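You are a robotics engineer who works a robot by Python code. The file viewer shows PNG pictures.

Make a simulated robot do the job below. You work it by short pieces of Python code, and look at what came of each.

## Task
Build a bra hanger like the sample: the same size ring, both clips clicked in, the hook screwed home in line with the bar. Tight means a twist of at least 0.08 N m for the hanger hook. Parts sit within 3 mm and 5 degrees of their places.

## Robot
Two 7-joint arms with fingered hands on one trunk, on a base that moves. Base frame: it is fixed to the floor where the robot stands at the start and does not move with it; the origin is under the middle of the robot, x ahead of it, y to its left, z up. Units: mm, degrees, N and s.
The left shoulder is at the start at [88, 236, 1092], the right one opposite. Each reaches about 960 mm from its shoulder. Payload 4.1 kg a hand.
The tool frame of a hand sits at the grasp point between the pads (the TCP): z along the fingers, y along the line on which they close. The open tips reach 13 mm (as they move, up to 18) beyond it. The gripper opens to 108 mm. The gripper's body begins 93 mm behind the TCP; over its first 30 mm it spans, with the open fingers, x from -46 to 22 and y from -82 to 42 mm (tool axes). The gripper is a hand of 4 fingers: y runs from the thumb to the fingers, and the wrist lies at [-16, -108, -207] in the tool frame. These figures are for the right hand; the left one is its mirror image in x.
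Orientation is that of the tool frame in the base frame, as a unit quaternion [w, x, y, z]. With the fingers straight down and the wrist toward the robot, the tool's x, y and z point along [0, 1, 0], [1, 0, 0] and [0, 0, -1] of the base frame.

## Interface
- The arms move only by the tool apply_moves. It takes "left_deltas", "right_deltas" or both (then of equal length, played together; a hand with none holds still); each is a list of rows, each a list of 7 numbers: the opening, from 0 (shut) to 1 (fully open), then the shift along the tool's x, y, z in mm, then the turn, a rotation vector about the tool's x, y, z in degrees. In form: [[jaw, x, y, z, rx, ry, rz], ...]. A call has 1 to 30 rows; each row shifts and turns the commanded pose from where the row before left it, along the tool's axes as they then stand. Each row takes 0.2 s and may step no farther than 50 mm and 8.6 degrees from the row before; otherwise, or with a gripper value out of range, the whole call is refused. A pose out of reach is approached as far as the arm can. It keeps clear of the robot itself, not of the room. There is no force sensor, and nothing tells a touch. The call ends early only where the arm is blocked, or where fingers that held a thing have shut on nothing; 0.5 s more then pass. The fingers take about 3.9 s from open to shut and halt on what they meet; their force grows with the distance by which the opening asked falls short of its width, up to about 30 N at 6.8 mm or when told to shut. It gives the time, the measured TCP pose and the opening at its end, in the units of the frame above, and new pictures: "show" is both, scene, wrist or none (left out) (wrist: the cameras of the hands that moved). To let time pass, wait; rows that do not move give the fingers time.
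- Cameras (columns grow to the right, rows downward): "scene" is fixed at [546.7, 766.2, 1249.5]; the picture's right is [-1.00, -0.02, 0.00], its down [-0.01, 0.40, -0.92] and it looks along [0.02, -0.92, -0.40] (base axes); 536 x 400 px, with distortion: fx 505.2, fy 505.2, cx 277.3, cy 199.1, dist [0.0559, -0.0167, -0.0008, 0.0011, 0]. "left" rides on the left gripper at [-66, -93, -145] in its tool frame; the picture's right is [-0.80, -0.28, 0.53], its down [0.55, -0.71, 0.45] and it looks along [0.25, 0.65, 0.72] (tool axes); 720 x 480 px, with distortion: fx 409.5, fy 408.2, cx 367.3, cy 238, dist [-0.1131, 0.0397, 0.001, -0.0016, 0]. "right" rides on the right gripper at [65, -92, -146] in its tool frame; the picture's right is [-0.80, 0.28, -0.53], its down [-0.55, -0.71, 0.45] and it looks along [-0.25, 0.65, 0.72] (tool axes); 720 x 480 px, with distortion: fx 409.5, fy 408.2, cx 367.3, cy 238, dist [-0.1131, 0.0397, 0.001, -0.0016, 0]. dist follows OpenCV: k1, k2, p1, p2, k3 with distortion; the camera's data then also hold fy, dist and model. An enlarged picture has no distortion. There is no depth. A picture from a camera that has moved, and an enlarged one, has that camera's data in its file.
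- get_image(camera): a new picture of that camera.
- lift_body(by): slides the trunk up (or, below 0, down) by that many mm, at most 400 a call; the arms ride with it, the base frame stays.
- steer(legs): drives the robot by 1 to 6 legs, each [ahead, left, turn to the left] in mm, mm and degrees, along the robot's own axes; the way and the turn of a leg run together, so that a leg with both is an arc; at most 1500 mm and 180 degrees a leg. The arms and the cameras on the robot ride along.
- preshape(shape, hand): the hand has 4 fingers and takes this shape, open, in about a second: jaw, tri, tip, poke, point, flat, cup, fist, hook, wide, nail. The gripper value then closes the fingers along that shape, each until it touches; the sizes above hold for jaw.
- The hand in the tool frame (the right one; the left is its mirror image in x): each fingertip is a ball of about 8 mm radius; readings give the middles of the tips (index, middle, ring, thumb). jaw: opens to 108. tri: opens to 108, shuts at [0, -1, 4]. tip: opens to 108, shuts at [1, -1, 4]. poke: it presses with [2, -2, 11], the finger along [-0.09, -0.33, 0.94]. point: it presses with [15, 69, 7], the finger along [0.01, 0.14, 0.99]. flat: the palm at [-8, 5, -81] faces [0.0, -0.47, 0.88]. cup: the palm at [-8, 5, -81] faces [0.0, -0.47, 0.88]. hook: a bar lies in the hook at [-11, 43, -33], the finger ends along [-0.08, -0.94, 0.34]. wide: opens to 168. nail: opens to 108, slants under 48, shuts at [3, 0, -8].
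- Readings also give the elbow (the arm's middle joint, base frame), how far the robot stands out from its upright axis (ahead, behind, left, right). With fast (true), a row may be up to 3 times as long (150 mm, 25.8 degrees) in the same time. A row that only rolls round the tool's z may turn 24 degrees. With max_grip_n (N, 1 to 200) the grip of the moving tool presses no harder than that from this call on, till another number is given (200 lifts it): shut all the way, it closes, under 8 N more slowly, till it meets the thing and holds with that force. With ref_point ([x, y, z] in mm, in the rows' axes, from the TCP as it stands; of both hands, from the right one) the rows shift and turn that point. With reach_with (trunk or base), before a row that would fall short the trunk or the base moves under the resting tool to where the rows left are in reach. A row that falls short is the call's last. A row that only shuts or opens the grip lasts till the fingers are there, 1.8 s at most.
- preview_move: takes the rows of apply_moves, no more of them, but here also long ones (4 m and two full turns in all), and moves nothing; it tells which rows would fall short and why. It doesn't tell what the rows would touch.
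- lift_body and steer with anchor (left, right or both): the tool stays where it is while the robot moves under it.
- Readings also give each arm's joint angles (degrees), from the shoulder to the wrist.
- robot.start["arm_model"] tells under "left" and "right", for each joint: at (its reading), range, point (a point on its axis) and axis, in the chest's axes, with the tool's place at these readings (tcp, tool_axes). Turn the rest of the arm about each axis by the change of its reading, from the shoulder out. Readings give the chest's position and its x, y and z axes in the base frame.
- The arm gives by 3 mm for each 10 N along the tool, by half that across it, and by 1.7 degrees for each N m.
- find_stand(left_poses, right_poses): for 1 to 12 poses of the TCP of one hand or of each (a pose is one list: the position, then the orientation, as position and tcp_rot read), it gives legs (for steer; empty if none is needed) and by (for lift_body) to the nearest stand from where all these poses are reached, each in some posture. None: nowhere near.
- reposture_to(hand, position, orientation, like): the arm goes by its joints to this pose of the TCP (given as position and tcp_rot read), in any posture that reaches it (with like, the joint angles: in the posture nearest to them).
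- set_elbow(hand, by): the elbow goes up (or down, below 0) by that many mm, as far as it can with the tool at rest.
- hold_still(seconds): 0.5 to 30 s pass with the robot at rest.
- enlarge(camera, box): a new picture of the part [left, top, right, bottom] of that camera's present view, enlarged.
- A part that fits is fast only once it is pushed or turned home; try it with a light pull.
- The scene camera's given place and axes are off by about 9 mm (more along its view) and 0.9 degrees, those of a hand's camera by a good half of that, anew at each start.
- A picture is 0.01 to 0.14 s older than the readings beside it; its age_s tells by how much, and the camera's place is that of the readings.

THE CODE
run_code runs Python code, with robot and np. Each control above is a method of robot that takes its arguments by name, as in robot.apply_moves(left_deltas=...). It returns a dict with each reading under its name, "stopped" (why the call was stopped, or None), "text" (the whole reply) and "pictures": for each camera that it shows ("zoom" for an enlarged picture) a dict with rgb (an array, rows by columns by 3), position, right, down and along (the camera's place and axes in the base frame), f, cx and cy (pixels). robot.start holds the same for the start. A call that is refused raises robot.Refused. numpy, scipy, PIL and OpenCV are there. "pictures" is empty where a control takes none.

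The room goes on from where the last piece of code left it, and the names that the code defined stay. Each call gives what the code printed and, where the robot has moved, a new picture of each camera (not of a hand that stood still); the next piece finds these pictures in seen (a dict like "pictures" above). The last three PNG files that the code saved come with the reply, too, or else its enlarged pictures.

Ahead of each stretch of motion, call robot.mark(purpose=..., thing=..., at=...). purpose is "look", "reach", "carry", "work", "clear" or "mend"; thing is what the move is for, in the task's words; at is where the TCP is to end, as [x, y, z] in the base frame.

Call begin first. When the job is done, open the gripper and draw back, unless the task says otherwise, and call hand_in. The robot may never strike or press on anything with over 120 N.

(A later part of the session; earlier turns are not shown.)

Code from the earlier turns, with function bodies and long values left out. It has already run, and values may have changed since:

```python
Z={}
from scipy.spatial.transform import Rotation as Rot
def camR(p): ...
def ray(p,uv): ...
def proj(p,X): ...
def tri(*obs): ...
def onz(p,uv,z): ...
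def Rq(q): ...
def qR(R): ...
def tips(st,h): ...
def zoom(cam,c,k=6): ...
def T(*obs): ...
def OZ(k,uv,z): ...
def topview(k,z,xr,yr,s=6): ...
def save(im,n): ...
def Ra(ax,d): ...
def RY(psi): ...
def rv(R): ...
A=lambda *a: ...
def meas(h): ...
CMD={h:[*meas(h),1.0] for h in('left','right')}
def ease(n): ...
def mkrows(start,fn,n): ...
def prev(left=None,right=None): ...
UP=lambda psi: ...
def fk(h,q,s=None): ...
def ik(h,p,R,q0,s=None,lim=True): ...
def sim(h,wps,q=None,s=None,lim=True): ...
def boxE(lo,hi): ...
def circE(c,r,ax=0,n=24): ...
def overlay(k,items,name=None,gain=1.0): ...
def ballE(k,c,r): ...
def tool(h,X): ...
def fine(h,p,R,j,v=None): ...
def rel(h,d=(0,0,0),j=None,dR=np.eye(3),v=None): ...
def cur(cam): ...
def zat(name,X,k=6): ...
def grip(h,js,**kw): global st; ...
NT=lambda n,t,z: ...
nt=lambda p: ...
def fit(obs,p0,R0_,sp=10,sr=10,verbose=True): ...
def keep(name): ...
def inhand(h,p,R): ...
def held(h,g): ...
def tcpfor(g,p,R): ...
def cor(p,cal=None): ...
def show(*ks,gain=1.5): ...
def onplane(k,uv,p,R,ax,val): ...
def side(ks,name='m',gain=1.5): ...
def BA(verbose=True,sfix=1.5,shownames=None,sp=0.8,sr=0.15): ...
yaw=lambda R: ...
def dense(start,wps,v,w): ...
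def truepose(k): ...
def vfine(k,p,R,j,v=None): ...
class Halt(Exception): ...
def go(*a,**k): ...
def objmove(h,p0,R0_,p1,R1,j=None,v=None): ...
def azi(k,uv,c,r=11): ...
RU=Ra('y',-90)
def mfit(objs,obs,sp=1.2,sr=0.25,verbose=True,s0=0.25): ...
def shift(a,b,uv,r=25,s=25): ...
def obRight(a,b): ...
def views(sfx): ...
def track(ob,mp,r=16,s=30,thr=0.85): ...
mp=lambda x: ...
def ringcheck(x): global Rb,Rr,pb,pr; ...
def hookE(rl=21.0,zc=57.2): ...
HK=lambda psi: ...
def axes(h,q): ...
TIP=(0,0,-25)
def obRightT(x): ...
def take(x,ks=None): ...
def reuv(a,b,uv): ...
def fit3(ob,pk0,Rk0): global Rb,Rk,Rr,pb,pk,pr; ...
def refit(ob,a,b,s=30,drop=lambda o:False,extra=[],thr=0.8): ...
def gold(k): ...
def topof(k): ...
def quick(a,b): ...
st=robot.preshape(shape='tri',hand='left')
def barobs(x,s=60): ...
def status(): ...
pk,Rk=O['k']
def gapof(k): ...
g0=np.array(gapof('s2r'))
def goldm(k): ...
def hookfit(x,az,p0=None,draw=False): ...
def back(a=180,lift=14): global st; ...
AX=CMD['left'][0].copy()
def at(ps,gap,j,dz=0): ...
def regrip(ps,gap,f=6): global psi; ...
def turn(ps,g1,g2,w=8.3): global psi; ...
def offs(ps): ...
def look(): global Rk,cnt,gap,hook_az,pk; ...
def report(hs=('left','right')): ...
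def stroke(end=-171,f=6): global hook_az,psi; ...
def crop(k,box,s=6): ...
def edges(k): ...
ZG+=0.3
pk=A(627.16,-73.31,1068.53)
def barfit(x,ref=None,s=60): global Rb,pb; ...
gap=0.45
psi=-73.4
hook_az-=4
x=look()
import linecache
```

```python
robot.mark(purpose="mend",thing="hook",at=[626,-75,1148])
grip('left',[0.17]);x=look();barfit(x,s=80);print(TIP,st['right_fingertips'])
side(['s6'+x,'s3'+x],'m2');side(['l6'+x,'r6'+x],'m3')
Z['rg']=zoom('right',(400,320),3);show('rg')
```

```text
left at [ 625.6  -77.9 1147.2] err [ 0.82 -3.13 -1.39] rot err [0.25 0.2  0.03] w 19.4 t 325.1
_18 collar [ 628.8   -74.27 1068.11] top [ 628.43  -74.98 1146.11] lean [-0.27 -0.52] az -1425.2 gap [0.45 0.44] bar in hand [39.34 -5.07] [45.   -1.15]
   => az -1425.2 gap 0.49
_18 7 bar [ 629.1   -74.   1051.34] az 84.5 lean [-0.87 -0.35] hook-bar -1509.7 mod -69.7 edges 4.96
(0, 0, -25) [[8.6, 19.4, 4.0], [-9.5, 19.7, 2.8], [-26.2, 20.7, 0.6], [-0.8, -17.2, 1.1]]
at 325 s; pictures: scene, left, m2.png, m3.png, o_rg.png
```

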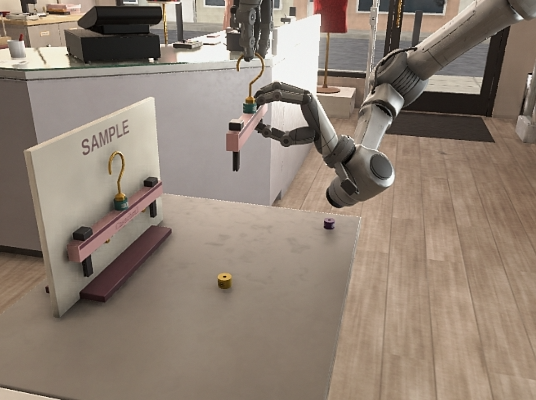

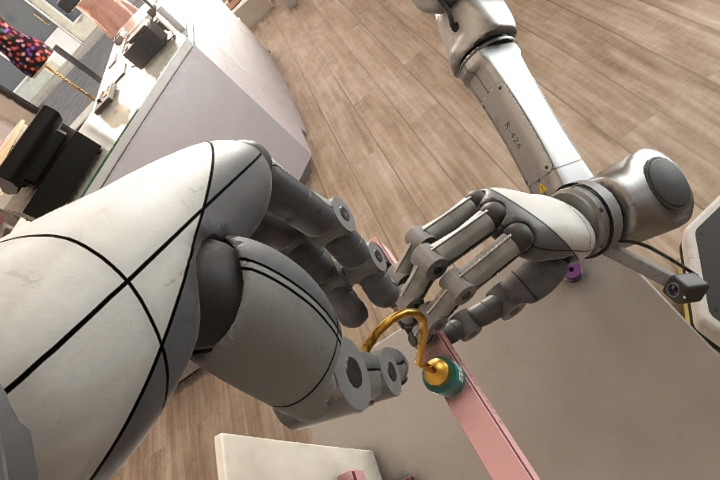

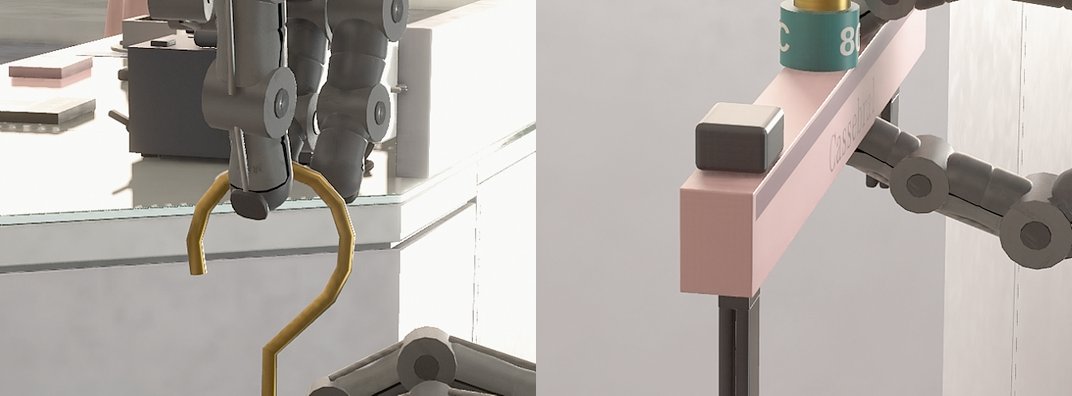

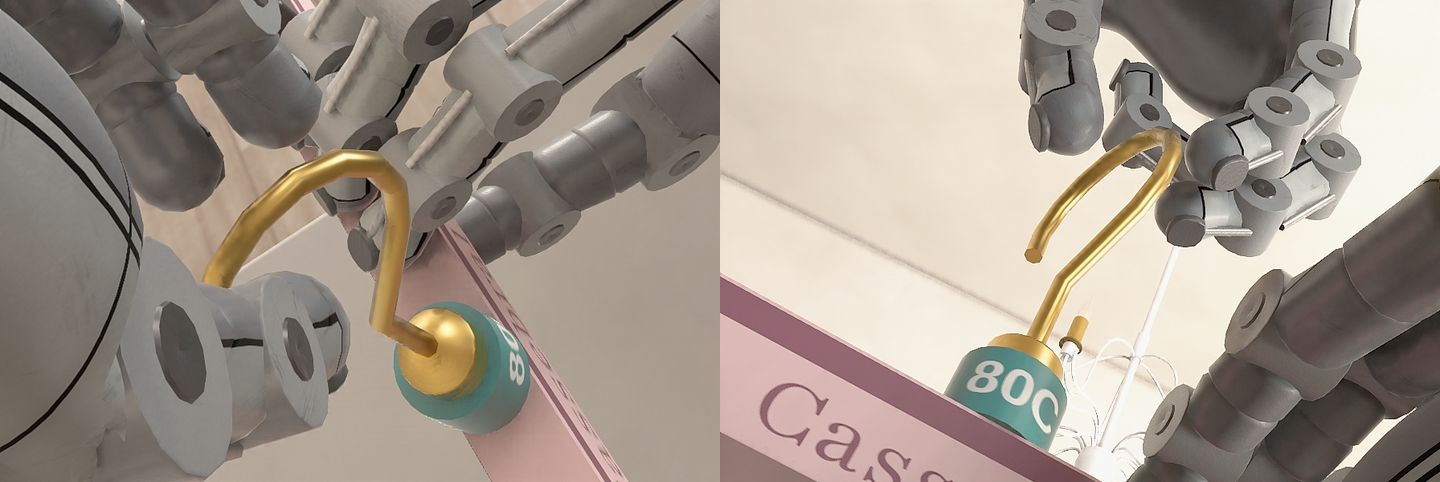

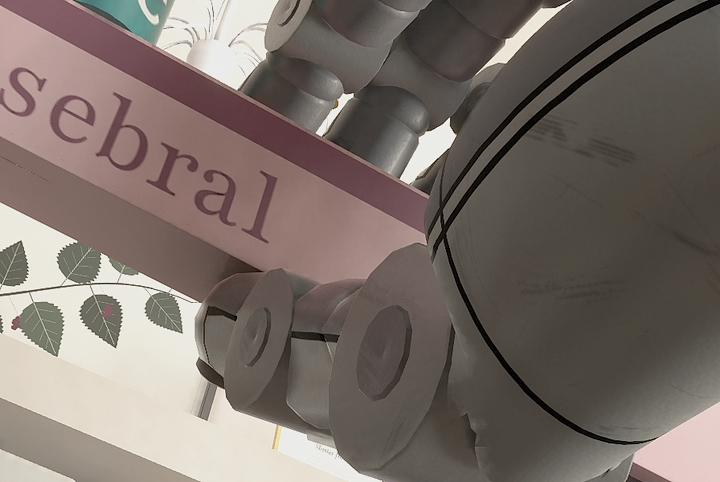

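```python
ob18=barfit(x,s=80)
gap=0.45;psi=-75.2
w_=at(psi,gap,0.115,0.6);w_[0]=w_[0]+A(0.8,0,0)
go(left=[w_],w=8.3);grip('left',[0.0],max_grip_n=14);print(st['left_fingertips'])
turn(-42,gap+0.6,gap+0.6,w=4);hook_az+=20
print(st['left_fingertips'],st['right_fingertips'])
x=look();barfit(x,ob18,s=110)
side(['s2'+x,'s2_18'],'m1');side(['s6'+x,'s3'+x],'m2');side(['l6'+x,'r6'+x],'m3')
```

```text
_18 7 bar [ 629.07  -73.93 1051.35] az 84.5 lean [-0.87 -0.36] hook-bar -1509.7 mod -69.7 edges 4.96
   left at [ 625.7  -75.4 1148.4] err [-0.46 -1.32 -0.55] rot err [ 0.08  0.24 -0.21] w 12.8 t 326.6
   left at [ 625.6  -75.4 1148.7] err [-0.56 -1.32 -0.25] rot err [ 0.21  0.14 -0.32] w 0.5 t 328.1
[[-9.3, 6.5, 4.4], [10.1, 7.2, 3.7], [27.4, -7.2, -65.2], [-1.2, -7.7, 3.2]]
   left at [ 625.2  -76.5 1150.4] err [ 0.2  -2.79  1.45] rot err [ 0.15 -0.06 -0.35] w 0.6 t 330.6
[[-9.1, 4.9, 3.2], [9.9, 8.8, 3.9], [27.2, -3.6, -70.8], [-0.7, -8.5, 2.9]] [[8.5, 17.8, 4.6], [-9.7, 19.6, 3.4], [-27.9, 20.7, 0.1], [-0.8, -17.2, 1.1]]
_19 collar [ 623.26  -73.8  1067.08] top [ 626.89  -73.5  1145.  ] lean [2.67 0.22] az -1407.2 gap [0.68 0.61] bar in hand [-40.58 -35.98] [ 15.1  -36.93]
   => az -1407.2 gap 0.54
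lost ('bar', 'r3_18', (np.float64(581.873269841075), np.float64(284.07422856241465))) 0.63932586
lost ('bar', 's3_18', (np.float64(142.84037536382675), np.float64(186.44624012708664))) 0.61887014
lost ('bar', 's3_18', (np.float64(218.28838962316513), np.float64(191.42168909311295))) 0.49451116
lost ('bar', 's3_18', (np.float64(143.93878953903913), np.float64(291.95713518187404))) 0.47826517
lost ('bar', 's3_18', (np.float64(215.2469598352909), np.float64(297.33668729662895))) 0.7054386
_19 2 bar [ 630.89  -72.27 1048.09] az 86.2 lean [-1.41  1.01] hook-bar -1493.4 mod -53.4 edges 5.32
at 331 s; pictures: scene, right, left, m1.png, m2.png, m3.png
```

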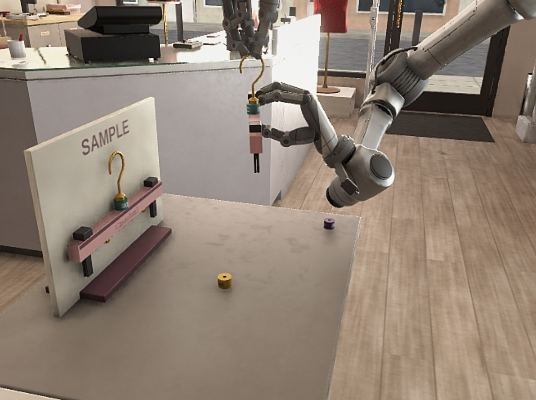

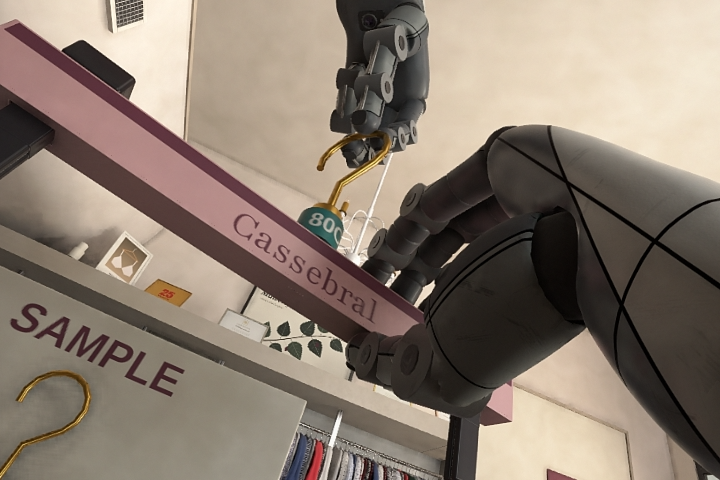

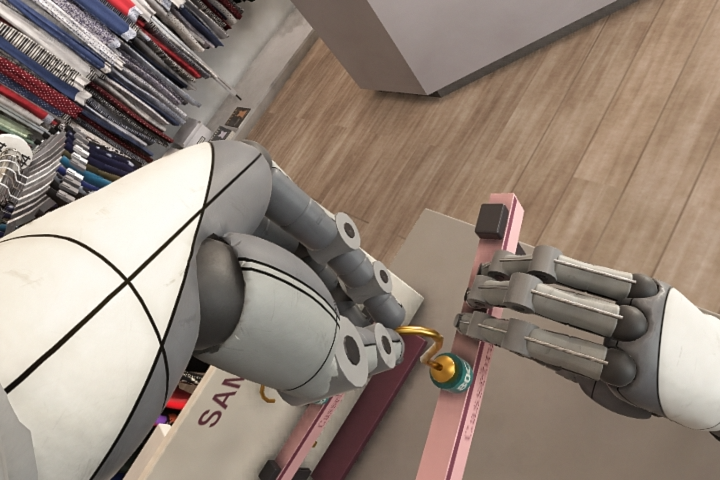

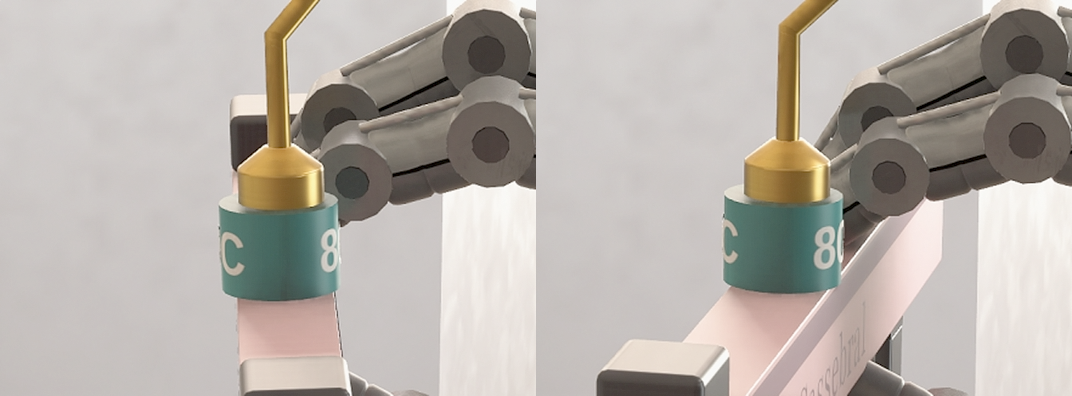

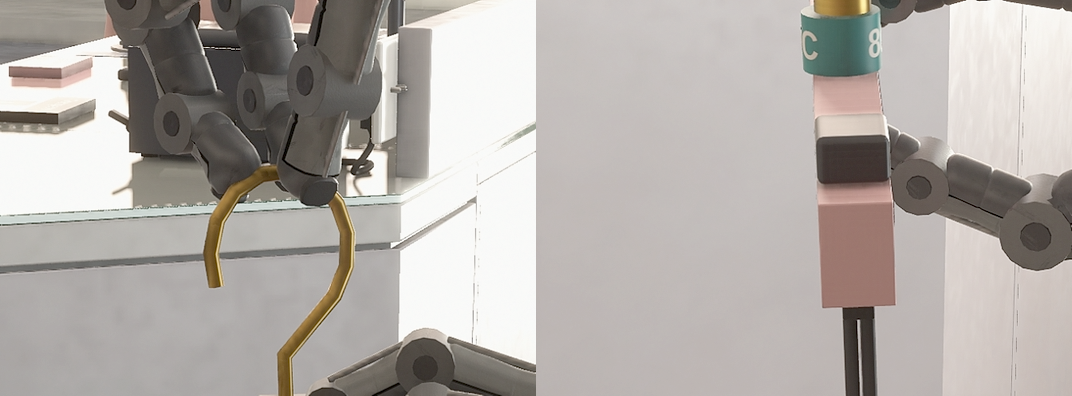

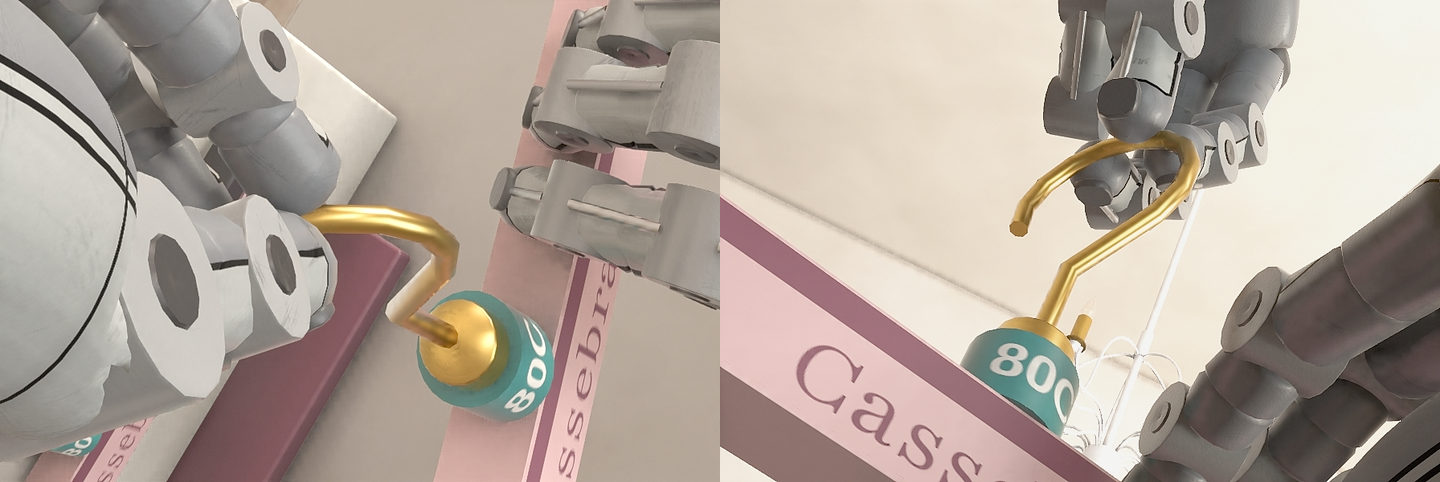

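```python
side(['r2'+x,'r3'+x],'m1')
ob=[('bar','s3'+x,(818-536,204),(0,134.7,-9)),('bar','s3'+x,(892-536,203),(0,134.7,9)),('bar','s3'+x,(822-536,306),(-26,134.7,-9)),('bar','s3'+x,(896-536,305),(-26,134.7,9)),('bar','s2'+x,(280,180),(22,0,0))]
ob+= [o for o in track(ob18,{'r2_18':'r2'+x,'r3_18':'r3'+x},r=16,s=220,thr=0.75)]
print(ob)
```

```text
[('bar', 's3_19', (282, 204), (0, 134.7, -9)), ('bar', 's3_19', (356, 203), (0, 134.7, 9)), ('bar', 's3_19', (286, 306), (-26, 134.7, -9)), ('bar', 's3_19', (360, 305), (-26, 134.7, 9)), ('bar', 's2_19', (280, 180), (22, 0, 0)), ('bar', 'r2_19', (np.float64(-7.728629291057587), np.float64(131.3373275771737)), (0, 134.7, 9)), ('bar', 'r3_19', (np.float64(424.66752329468727), np.float64(303.7561501339078)), (-26, -134.7, 9)), ('bar', 'r3_19', (np.float64(269.09750685095787), np.float64(325.85124738141894)), (-26, -134.7, -9))]
at 331 s; pictures: m1.png
```

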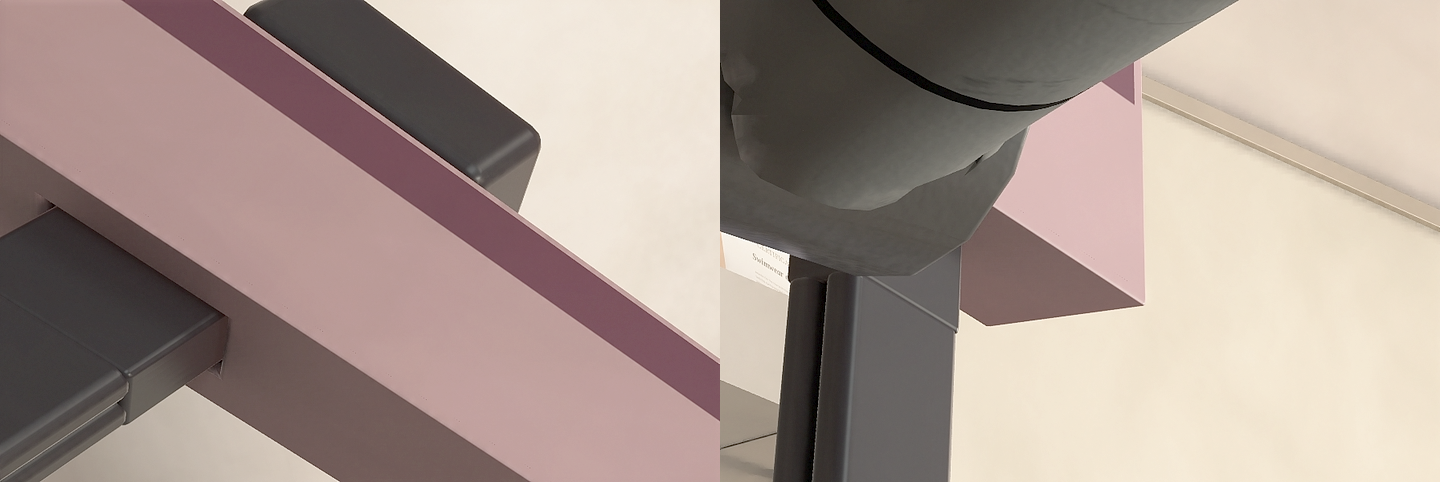

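```python
ob19=[o for o in ob if o[1][:2] not in('r2','s2')]+[('bar','r2'+x,(222,0),(0,0,9),(0,50,9)),('bar','r2'+x,(719,358),(0,0,9),(0,50,9)),('bar','r2'+x,(0,139),(-26,0,9),(-26,50,9)),('bar','r2'+x,(529,481),(-26,0,9),(-26,50,9)),('bar','r2'+x,(220,377),(-26,100.3,-4.6))]
O=mfit({'bar':(A(623,-74,1051),Ra('z',7)@RU,10,10)},ob19);pb,Rb=O['bar'];baz=np.degrees(np.arctan2(Rb[1,1],Rb[0,1]));print(baz,hook_az+1440-baz,Rb[:,0]*57.3)
print((tips(st,'right')-pb)@Rb)
```

```text
bar p [ 623.19  -75.85 1050.3 ] rot [-0.32  2.14  6.08] z axis [-0.99 -0.11  0.04] sd [0.82 1.4  0.87 0.29 0.37 0.31]
right [-0.2   0.8  -0.68  0.01 -0.07 -0.13]
scene [-0.   -0.16 -0.09  0.01 -0.   -0.  ]
res [-0.08 -0.04  0.23 -0.38 -0.1   0.37 -0.05  0.    0.17  0.09 -0.14 -0.14 -0.02 -0.07 -0.17  0.16 -0.12  0.21]
96.08905912573884 -63.30050597229699 [ 2.12  0.43 57.26]
[[  3.73 -33.27  -0.89]
 [  4.59 -51.33   2.13]
 [  4.69 -69.15   7.2 ]
 [-31.78 -40.57   2.24]]
at 331 s; pictures: none, as the robot has not moved
```

```python
from scipy.ndimage import map_coordinates,gaussian_filter
L_=134.7
EDG={'r2':[((0,75,9),(0,92,9)),((0,92,9),(0,122,9)),((-26,80,9),(-26,100,9)),((-26,100,9),(-26,122,9))],
     'r3':[((-24,-L_,9),(-6,-L_,9)),((-26,-L_,7),(-26,-L_,-7)),((-26,-L_+2,9),(-26,-L_+22,9))],
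     's3':[((-3,L_,-9),(-23,L_,-9)),((-26,L_,-8),(-26,L_,8))]}
def edgeobs(x,p,R,s):
    out=[]
    for v,Es in EDG.items():
        k=v+x;q=cor(Z[k]);im=gaussian_filter(np.sqrt(q['rgb'].astype(float)),(1,1,0));H,W=im.shape[:2]
        for a,b in Es:
            u=proj(q,p+np.linspace(a,b,24)@R.T);d=u[-1]-u[0];d/=np.linalg.norm(d);n=A(-d[1],d[0]);t=np.arange(-s,s+.1,.5)
            for uu in(u[:12],u[12:]):
                uu=uu[(uu[:,0]>3)&(uu[:,0]<W-4)&(uu[:,1]>3)&(uu[:,1]<H-4)]
                if len(uu)<6:continue
                P=uu[:,None]+t[None,:,None]*n;pr_=np.stack([map_coordinates(im[...,c],[P[...,1],P[...,0]],order=1,mode='nearest') for c in range(3)],-1)
                g=np.linalg.norm(pr_[:,2:]-pr_[:,:-2],axis=-1).mean(0);i=g.argmax()
                if v=='r2' and a[0]==0:
                    # outermost strong edge (the stripe lies just inside it)
                    pk_=[j for j in range(1,len(g)-1) if g[j]>=g[j-1] and g[j]>g[j+1] and g[j]>0.55*g.max()] or [i];i=pk_[-1] if n[1]<0 else pk_[0]
                out.append(('bar',k,tuple(uu.mean(0)+n*t[i+1]),a,b))
    return out
def barfit(x,pk_=None,Rk_=None,az=None):
    global pb,Rb,baz,relaz
    pk_=pk if pk_ is None else pk_;Rk_=Rk if Rk_ is None else Rk_;az=hook_az if az is None else az
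    c=track([o for o in ob18 if o[1][:2]=='r3'],{'r3_18':'r3'+x},r=16,s=220,thr=0.75)
    up=Rk_[:,2];Rl=Rot.from_rotvec(np.cross([0,0,1],up)).as_matrix();g=np.mean(np.array(gapof('s2'+x))-g0+4.0)
    p,R=mfit({'bar':(pk_-up*(16+g)+A(0.5,-1,0),Rl@RU,0.5,A(.4,.4,10))},c,verbose=False)['bar']
    for s in(32,14,7):
        o=edgeobs(x,p,R,s)+c;p,R=mfit({'bar':(p,R,2,2)},o,verbose=False)['bar']
    pb,Rb=p,R;baz=np.degrees(np.arctan2(R[1,1],R[0,1]));relaz=az-baz
    print(x,len(o),'bar',pb,'az %.1f'%baz,'lean',Rb[:2,0]*57.3,'hook-bar %.1f'%relaz,'mod %.1f'%((relaz+180)%360-180))
for xx,az in(('r',19),('_13',101),('_14',13),('_17',10),('_18',15),('_19',33)):
    p_,R_=hookfit(xx,az,A(626.4,-74.4,1069));barfit(xx,p_,R_,yaw(R_))
```

```text
r collar [ 625.84  -73.91 1071.74] top [ 626.68  -74.34 1149.73] lean [ 0.61 -0.31] az 19.3 gap [4. 4.] bar in hand [-0.    0.02] [-0.01 -0.  ]
r 20 bar [ 626.1   -73.85 1051.78] az 89.1 lean [ 0.16 -0.29] hook-bar -69.8 mod -69.8
_13 collar [ 626.53  -73.99 1067.77] top [ 627.18  -73.64 1145.77] lean [0.48 0.26] az 101.2 gap [0.7  0.71] bar in hand [-9.72 -0.95] [-1.14  0.12]
_13 20 bar [ 625.44  -74.03 1050.97] az 89.0 lean [ 0.54 -0.25] hook-bar 12.2 mod 12.2
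_14 collar [ 627.16  -73.31 1068.53] top [ 623.47  -73.9  1146.44] lean [-2.71 -0.43] az 13.0 gap [0.56 0.46] bar in hand [25.65  0.63] [-32.12  45.  ]
_14 18 bar [ 628.98  -74.14 1051.94] az 82.8 lean [-3.41  0.17] hook-bar -69.8 mod -69.8
_17 collar [ 631.55  -74.5  1067.06] top [ 629.44  -75.31 1145.03] lean [-1.55 -0.59] az 10.0 gap [0.41 0.44] bar in hand [31.25 -9.07] [-25.79  45.  ]
_17 17 bar [ 631.82  -75.27 1049.86] az 79.4 lean [-1.74 -0.34] hook-bar -69.4 mod -69.4
_18 collar [ 628.8   -74.27 1068.11] top [ 628.42  -74.98 1146.11] lean [-0.27 -0.52] az 14.8 gap [0.45 0.44] bar in hand [39.34 -5.07] [45.   -1.15]
_18 18 bar [ 629.23  -74.31 1051.22] az 84.6 lean [-0.61 -0.33] hook-bar -69.7 mod -69.7
_19 collar [ 623.27  -73.8  1067.08] top [ 626.89  -73.5  1145.  ] lean [2.66 0.22] az 32.8 gap [0.68 0.61] bar in hand [-40.58 -35.98] [ 15.1  -36.93]
_19 20 bar [ 623.59  -75.31 1050.32] az 96.2 lean [2.82 0.47] hook-bar -63.4 mod -63.4
at 331 s; pictures: none, as the robot has not moved
```

```python
gap=0.5
turn(-20,gap-0.3,gap-0.5,w=3.5);hook_az+=25
print(st['left_fingertips'],st['right_fingertips'])
x=look();barfit(x);print((tips(st,'right')-pb)@Rb)
side(['s6'+x,'s3'+x],'m2');side(['l6'+x,'r6'+x],'m3')
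```

```text
left at [ 624.3  -75.6 1150. ] err [-0.45 -2.14  2.1 ] rot err [ 0.16 -0.03 -0.2 ] w 0.9 t 332.7
[[-8.3, 6.8, 3.5], [10.4, 5.6, 2.5], [27.2, -3.6, -70.8], [-0.8, -8.0, 3.8]] [[8.5, 17.8, 4.6], [-9.7, 19.6, 3.4], [-27.0, 21.5, 1.7], [-0.8, -17.2, 1.1]]
_20 collar [ 624.41  -73.26 1066.48] top [ 626.64  -72.59 1144.45] lean [1.64 0.49] az -1366.1 gap [0.82 0.79] bar in hand [ 44.06 -19.01] [-45.     3.08]
   => az -1366.0 gap 0.66
_20 20 bar [ 624.94  -74.56 1049.27] az 93.1 lean [1.34 0.56] hook-bar -1459.2 mod -19.2
[[  4.67 -34.47  -0.49]
 [  5.54 -52.65   1.68]
 [  6.54 -69.91   4.31]
 [-30.81 -41.87   2.64]]
at 333 s; pictures: scene, right, left, m2.png, m3.png
```

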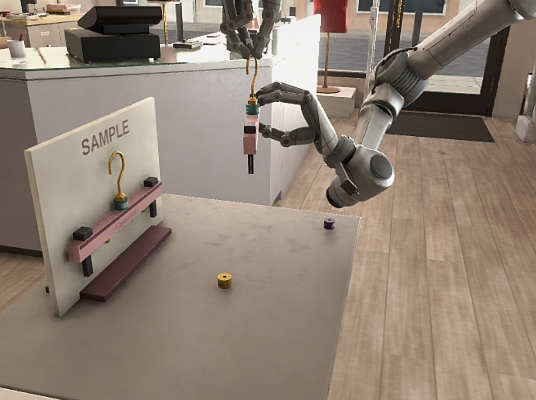

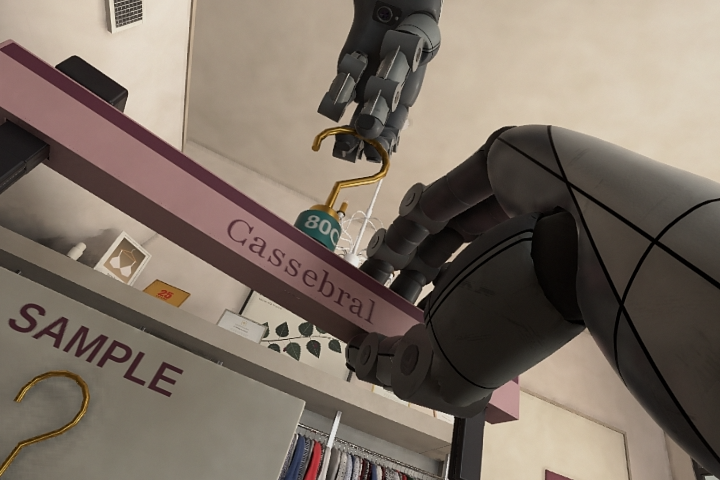

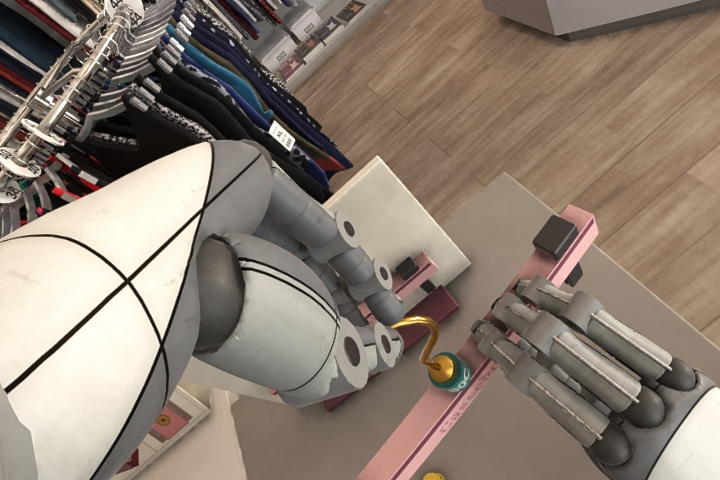

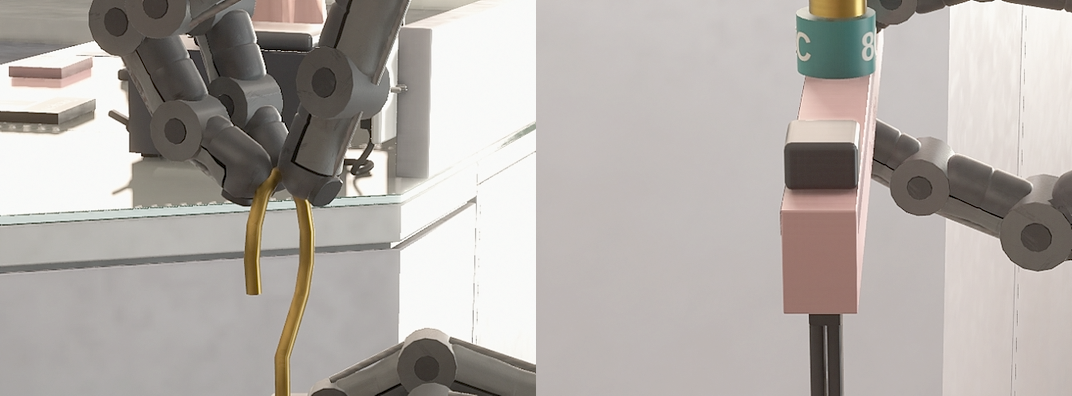

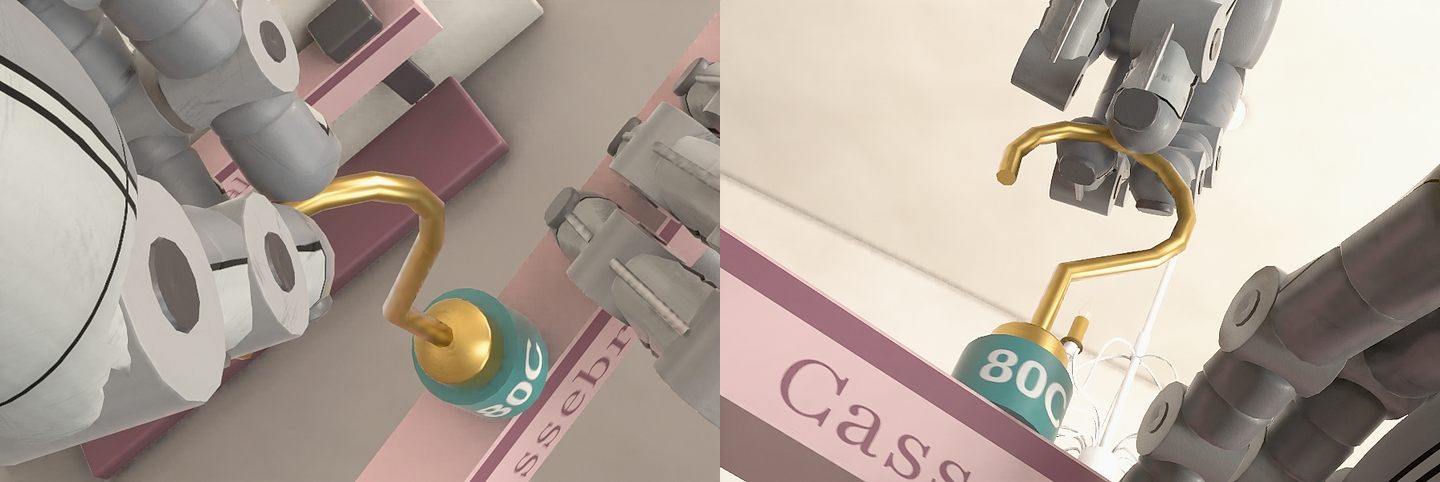

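```python
def swing(a,lift=14):
    global st
    n=int(np.ceil(abs(a)/22.6));j=CMD['left'][2]
    st=robot.apply_moves(left_deltas=[[j,0,0,-lift*0.55,0,0,0],[j,0,0,-lift*0.45,0,0,0]]+[[j,0,0,0,0,0,-a/n]]*n)
    if st['stopped']: print(st['text']);CMD['left']=[*meas('left'),j];raise Halt()
    CMD['left']=rel('left',(0,0,lift),dR=Ra('z',a));report(['left'])
def check(x):
    barfit(x);top=pk+Rk@A(0,0,78);t=(tips(st,'right')-pb)@Rb;print('      tips across bar',t[:,2])
    assert np.linalg.norm(top[:2]-A(627,-75))<5.5 and np.abs(t[[0,1,3],2]).max()<5.5 and abs(baz-90)<7
def unstroke(end=15,f=6):
    global psi,hook_az
    grip('left',[0.17]);check(look())
    ps=(hook_az-90+179)%180-179
    assert -179<ps<-120,ps
    swing(ps-psi);regrip(ps,gap,f)
    turn(end,gap,gap+0.8*(end-ps)/360);hook_az+=end-ps
    x=look();check(x);return x
ZG-=0.5;print(ZG)
go(left=[at(14,0.7,0)],w=8.3,max_grip_n=6);psi=14;hook_az+=32
x=unstroke()
side(['s6'+x,'s3'+x],'m2');side(['l6'+x,'r6'+x],'m3')
```

```text
1147.4
   left at [ 625.1  -75.3 1148. ] err [ 0.73 -2.22 -0.1 ] rot err [-0.32 -0.04 -0.03] w 2.0 t 334.4
   left at [ 627.   -75.1 1147.4] err [ 2.63 -2.02 -0.7 ] rot err [-0.25  0.05 -0.19] w 16.3 t 336.9
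_21 collar [ 624.34  -74.06 1067.9 ] top [ 626.55  -73.95 1145.87] lean [1.63 0.08] az -1334.5 gap [0.78 0.69] bar in hand [ 11.71 -35.48] [-45.    11.58]
   => az -1334.5 gap 0.66
_21 20 bar [ 625.35  -75.62 1050.56] az 93.2 lean [ 1.24 -0.07] hook-bar -1427.7 mod 12.3
      tips across bar [1.53 2.25 4.46 2.91]
   left at [ 625.9  -74.6 1162.4] err [ 1.53 -1.52  0.3 ] rot err [-0.27  0.21 -0.05] w 16.3 t 339.8
   left at [ 625.8  -78.2 1148.1] err [ 2.3  -1.89 -0.43] rot err [ 0.23  0.11 -0.05] w 11.0 t 341.9
   left at [ 625.8  -78.3 1148.1] err [ 2.3  -1.99 -0.43] rot err [ 0.23  0.11 -0.05] w 0.0 t 342.8
   left at [ 623.6  -74.2 1148.4] err [-0.76 -1.13 -0.06] rot err [-0.12 -0.34 -0.05] w 0.0 t 347.9
_22 collar [ 623.91  -74.36 1068.89] top [ 624.69  -75.11 1146.89] lean [ 0.57 -0.55] az -1155.1 gap [1.01 1.01] bar in hand [-44.07 -35.94] [-11.18  40.  ]
   => az -1155.1 gap 1.06
_22 20 bar [ 624.91  -75.35 1051.35] az 94.0 lean [ 0.78 -0.73] hook-bar -1249.1 mod -169.1
      tips across bar [1.2  2.52 5.96 3.29]
at 348 s; pictures: scene, left, m2.png, m3.png
```

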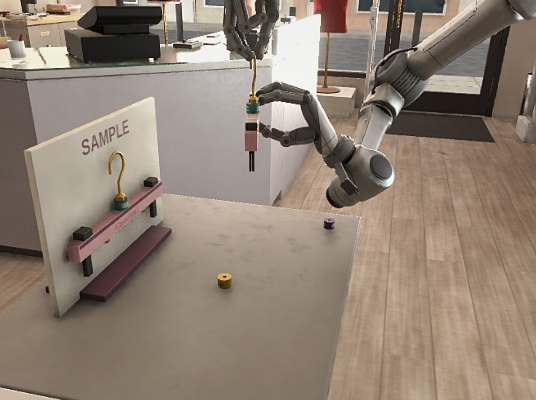

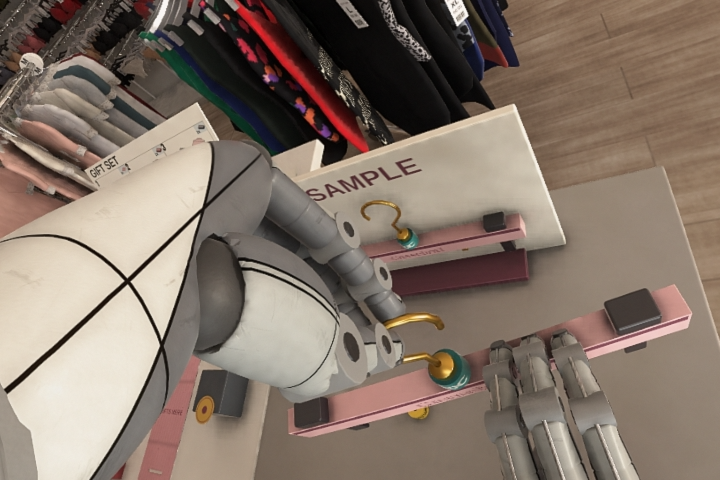

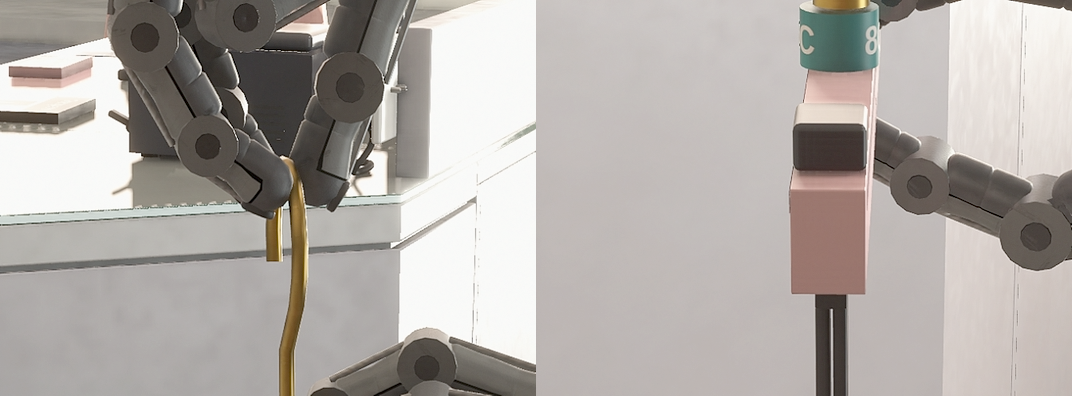

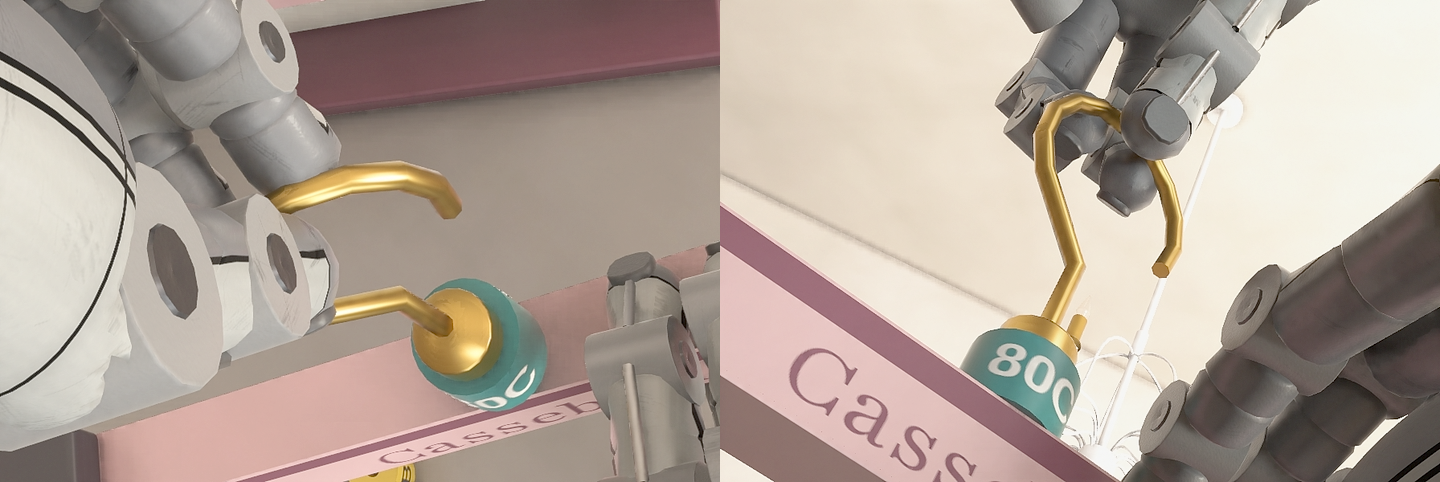

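```python
AX=AX+A(0.5,0,0)
for i in range(3): x=unstroke()
side(['s2'+x,'s3'+x],'m2');side(['l6'+x,'r6'+x],'m3')
```

```text
left at [ 624.4  -75.2 1147.6] err [ 0.04 -2.13 -0.86] rot err [-0.05 -0.25 -0.05] w 19.2 t 350.3
_23 collar [ 624.94  -74.12 1068.33] top [ 626.61  -74.14 1146.31] lean [ 1.22 -0.01] az -1155.7 gap [1.16 1.18] bar in hand [  7.34 -37.18] [-45.    12.06]
   => az -1155.7 gap 1.11
_23 20 bar [ 625.37  -74.99 1051.26] az 93.3 lean [1.64 0.01] hook-bar -1249.0 mod -169.0
      tips across bar [1.56 2.64 5.5  2.97]
   left at [ 625.9  -74.7 1162.7] err [ 1.54 -1.63  0.24] rot err [ 0.14  0.18 -0.25] w 19.2 t 353.4
   left at [ 625.3  -80.1 1147.6] err [ 1.33 -3.76 -1.39] rot err [ 0.23  0.11 -0.18] w 12.1 t 355.4
   left at [ 625.3  -80.2 1147.5] err [ 1.33 -3.86 -1.49] rot err [ 0.14  0.18 -0.25] w 1.2 t 356.7
   left at [ 624.1  -74.5 1147.7] err [-0.76 -1.43 -1.22] rot err [-0.03 -0.41 -0.21] w 1.0 t 361.8
_24 collar [ 623.51  -75.43 1069.1 ] top [ 624.01  -77.24 1147.08] lean [ 0.37 -1.33] az -979.0 gap [1.32 1.23] bar in hand [-19.66 -36.61] [-11.58  45.  ]
   => az -979.0 gap 1.47
_24 19 bar [ 621.94  -75.42 1051.48] az 93.4 lean [-1.64 -1.63] hook-bar -1072.4 mod 7.6
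      tips across bar [-2.82 -0.54  2.38  1.95]
   left at [ 625.6  -76.2 1147.7] err [ 0.74 -3.13 -1.22] rot err [-0.21 -0.27 -0.3 ] w 19.0 t 364.3
_25 collar [ 625.26  -75.76 1069.93] top [ 627.16  -78.02 1147.87] lean [ 1.39 -1.66] az -979.3 gap [1.28 1.14] bar in hand [-38.71 -36.19] [-43.09  45.  ]
   => az -979.3 gap 1.46
_25 20 bar [ 624.54  -76.18 1052.06] az 92.1 lean [ 1.48 -2.25] hook-bar -1071.4 mod 8.6
      tips across bar [-1.03  0.86  3.36  1.56]
   left at [ 625.3  -75.7 1163.7] err [ 0.44 -2.63  0.78] rot err [ 0.02 -0.16 -0.17] w 18.9 t 367.9
   left at [ 624.5  -79.3 1149.5] err [ 0.6  -2.87  0.14] rot err [ 0.1  -0.23 -0.17] w 13.2 t 369.9
   left at [ 624.4  -79.7 1149.2] err [ 0.5  -3.27 -0.16] rot err [ 0.09 -0.07 -0.17] w 3.2 t 371.2
   left at [ 624.8  -74.3 1150.9] err [-0.06 -1.23  1.63] rot err [-0.09  0.07 -0.14] w 2.4 t 376.7
_26 collar [ 623.19  -74.72 1069.31] top [ 623.05  -76.4  1147.29] lean [-0.11 -1.23] az -798.5 gap [1.81 1.73] bar in hand [-20.42 -37.  ] [-8.12 45.  ]
   => az -798.5 gap 1.94
_26 19 bar [ 620.84  -73.19 1051.74] az 93.1 lean [-1.8  -1.57] hook-bar -891.6 mod -171.6
      tips across bar [-3.24 -1.89  1.68  0.68]
   left at [ 625.   -76.6 1151. ] err [ 0.14 -3.53  1.73] rot err [-0.02  0.16 -0.21] w 19.9 t 378.9
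_27 collar [ 625.2   -74.45 1069.5 ] top [ 626.78  -75.56 1147.48] lean [ 1.16 -0.81] az -798.9 gap [1.9  1.83] bar in hand [ -3.75 -44.47] [-41.91  22.21]
   => az -798.9 gap 1.96
_27 20 bar [ 624.68  -75.73 1050.98] az 92.0 lean [ 1.24 -0.94] hook-bar -890.9 mod -170.9
      tips across bar [-0.27  0.84  5.12  1.67]
   left at [ 625.9  -76.7 1163.1] err [ 1.04 -3.63 -0.17] rot err [ 0.23  0.1  -0.38] w 19.9 t 382.5
   left at [ 624.7  -79.8 1149.1] err [ 0.79 -3.38 -0.75] rot err [ 0.16  0.02 -0.38] w 13.4 t 384.6
   left at [ 624.6  -80.2 1149. ] err [ 0.69 -3.78 -0.85] rot err [ 0.23  0.1  -0.38] w 0.0 t 386.1
   left at [ 623.7  -75.6 1149.5] err [-1.16 -2.53 -0.27] rot err [-0.14 -0.18 -0.05] w 1.5 t 391.4
_28 collar [ 623.9   -75.24 1070.44] top [ 624.3   -77.47 1148.4 ] lean [ 0.3  -1.64] az -616.0 gap [2.14 2.07] bar in hand [-29.79 -36.3 ] [-11.17  38.69]
   => az -616.0 gap 2.36
_28 20 bar [ 624.71  -75.61 1052.72] az 93.8 lean [ 0.66 -1.83] hook-bar -709.7 mod 10.3
      tips across bar [0.84 2.48 6.29 3.39]
at 391 s; pictures: scene, m2.png, m3.png
```

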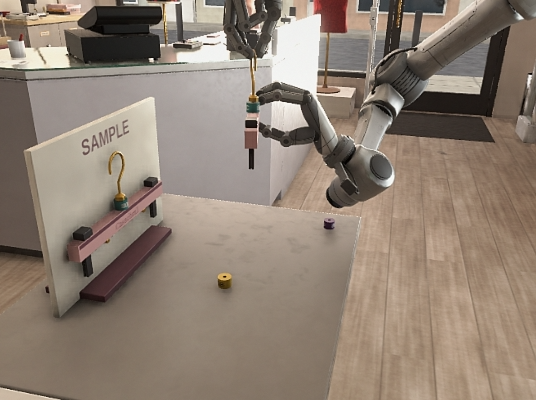

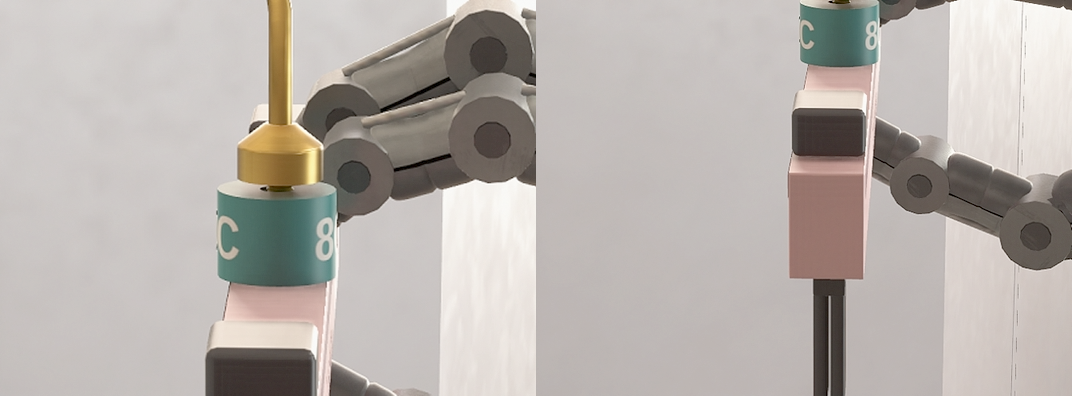

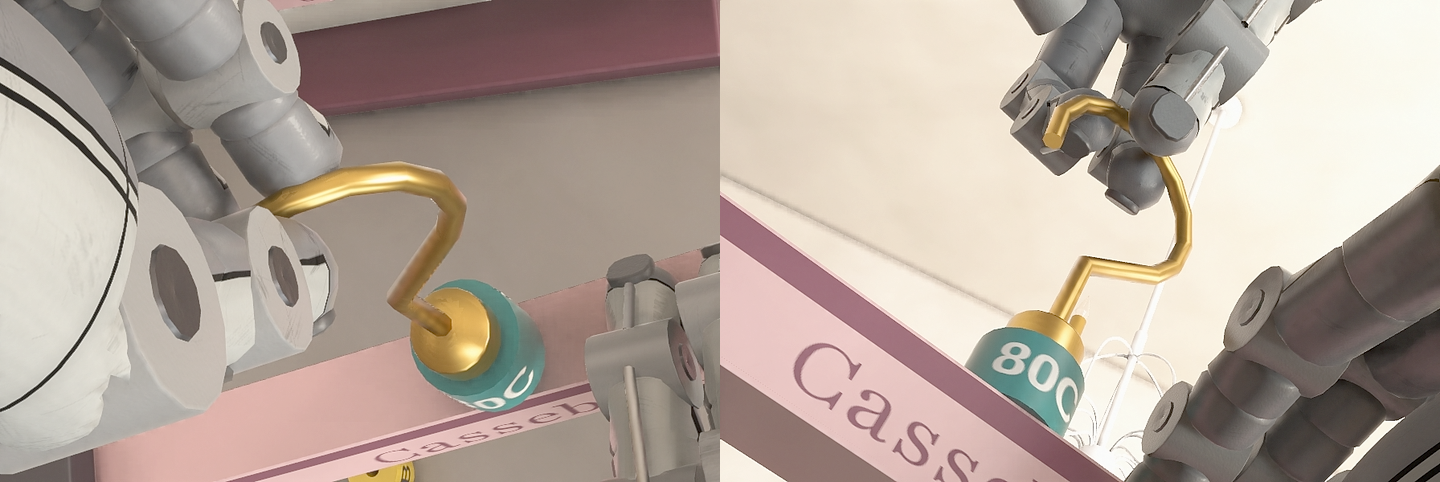

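```python
AX=AX+A(0.7,0.7,0)
for i in range(3): x=unstroke()
side(['s2'+x,'s3'+x],'m2');side(['l6'+x,'r6'+x],'m3')
```

```text
left at [ 626.1  -75.8 1150.4] err [ 1.24 -2.73  0.63] rot err [-0.07 -0.09 -0.14] w 16.6 t 393.8
_29 collar [ 624.89  -74.88 1070.1 ] top [ 626.59  -75.81 1148.07] lean [ 1.25 -0.68] az -616.9 gap [2.3  2.25] bar in hand [-45.  -36.8] [-45.    27.74]
   => az -616.9 gap 2.35
_29 20 bar [ 624.8   -75.37 1051.62] az 92.5 lean [ 1.31 -1.03] hook-bar -709.4 mod 10.6
      tips across bar [0.12 1.41 4.63 2.11]
   left at [ 626.3  -74.8 1163.1] err [ 1.44 -1.73 -0.67] rot err [-0.2   0.3  -0.15] w 16.6 t 396.9
   left at [ 624.5  -80.1 1150.2] err [-0.15 -4.43 -0.02] rot err [ 0.    0.   -0.15] w 11.5 t 398.9
   left at [ 624.5  -80.1 1150. ] err [-0.15 -4.43 -0.22] rot err [-0.09  0.07 -0.08] w 0.0 t 400.2
   left at [ 624.3  -75.8 1149.2] err [-1.26 -3.43 -0.95] rot err [ 0.02 -0.16 -0.21] w 0.0 t 405.3
_30 collar [ 624.12  -75.14 1070.69] top [ 625.15  -76.71 1148.67] lean [ 0.76 -1.15] az -438.9 gap [2.63 2.61] bar in hand [ -8.49 -35.74] [-11.34  45.  ]
   => az -438.9 gap 2.78
_30 19 bar [ 621.82  -73.47 1052.14] az 93.4 lean [-0.95 -1.45] hook-bar -532.3 mod -172.3
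      tips across bar [-1.93 -0.41  2.12  1.57]
   left at [ 625.5  -76.2 1149.1] err [-0.06 -3.83 -1.05] rot err [ 0.02 -0.16 -0.3 ] w 16.8 t 407.8
_31 collar [ 624.72  -74.78 1070.69] top [ 626.64  -76.24 1148.65] lean [ 1.41 -1.07] az -439.0 gap [2.67 2.69] bar in hand [-37.14 -39.72] [-45.    29.22]
   => az -439.0 gap 2.82
_31 20 bar [ 624.65  -75.6  1051.75] az 93.2 lean [ 1.63 -1.09] hook-bar -532.2 mod -172.2
      tips across bar [0.86 2.28 4.68 2.7 ]
   left at [ 625.   -75.6 1165. ] err [-0.56 -3.23  0.85] rot err [-0.19  0.31 -0.11] w 16.8 t 410.8
   left at [ 625.   -78.8 1149. ] err [ 0.4  -3.08 -1.71] rot err [ 0.16  0.02 -0.27] w 12.8 t 412.8
   left at [ 624.9  -79.2 1148.7] err [ 0.3  -3.48 -2.01] rot err [ 0.16  0.02 -0.27] w 1.6 t 414.1
   left at [ 624.5  -76.7 1150.9] err [-1.06 -4.33  0.27] rot err [ 0.23  0.11 -0.3 ] w 3.4 t 419.4
_32 collar [ 622.97  -74.79 1070.53] top [ 623.61  -76.02 1148.52] lean [ 0.47 -0.9 ] az -258.7 gap [3.11 3.03] bar in hand [-18.51 -36.87] [-10.6  45. ]
   => az -258.7 gap 3.18
_32 19 bar [ 621.7   -73.62 1052.91] az 93.2 lean [-0.46 -1.37] hook-bar -351.9 mod 8.1
      tips across bar [-2.96 -2.1   1.98  0.16]
   left at [ 625.5  -76.2 1151.3] err [-0.06 -3.83  0.67] rot err [ 0.3   0.2  -0.46] w 18.2 t 421.9
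_33 collar [ 625.03  -74.58 1070.19] top [ 626.54  -75.18 1148.17] lean [ 1.1  -0.44] az -259.4 gap [3.17 3.2 ] bar in hand [ 16.56 -36.83] [-39.48  22.27]
   => az -259.4 gap 3.21
_33 19 bar [ 623.63  -74.04 1051.43] az 92.0 lean [ 0.   -0.71] hook-bar -351.5 mod 8.5
      tips across bar [-2.04 -1.05  2.27  0.71]
   left at [ 624.8  -79.1 1162.8] err [-0.76 -6.73 -1.83] rot err [ 0.07  0.09 -0.03] w 18.2 t 425.4
   left at [ 623.1  -80.6 1150.7] err [-1.5  -4.87 -0.4 ] rot err [ 0.07  0.09 -0.03] w 13.3 t 427.5
   left at [ 623.   -81.  1150.6] err [-1.6  -5.27 -0.5 ] rot err [ 0.07  0.09 -0.03] w 0.7 t 428.8
   left at [ 625.7  -76.8 1150.9] err [ 0.14 -4.43 -0.12] rot err [ 0.39  0.13 -0.05] w 2.5 t 434.8
_34 collar [ 624.38  -75.13 1071.64] top [ 625.56  -77.85 1149.58] lean [ 0.87 -2.  ] az -75.2 gap [3.44 3.38] bar in hand [ -7.27 -37.17] [-45.  45.]
   => az -75.2 gap 3.73
_34 20 bar [ 624.31  -74.8  1052.79] az 93.2 lean [ 1.25 -2.02] hook-bar -168.4 mod -168.4
      tips across bar [-0.55  0.82  4.78  1.6 ]
at 435 s; pictures: scene, m2.png, m3.png
```

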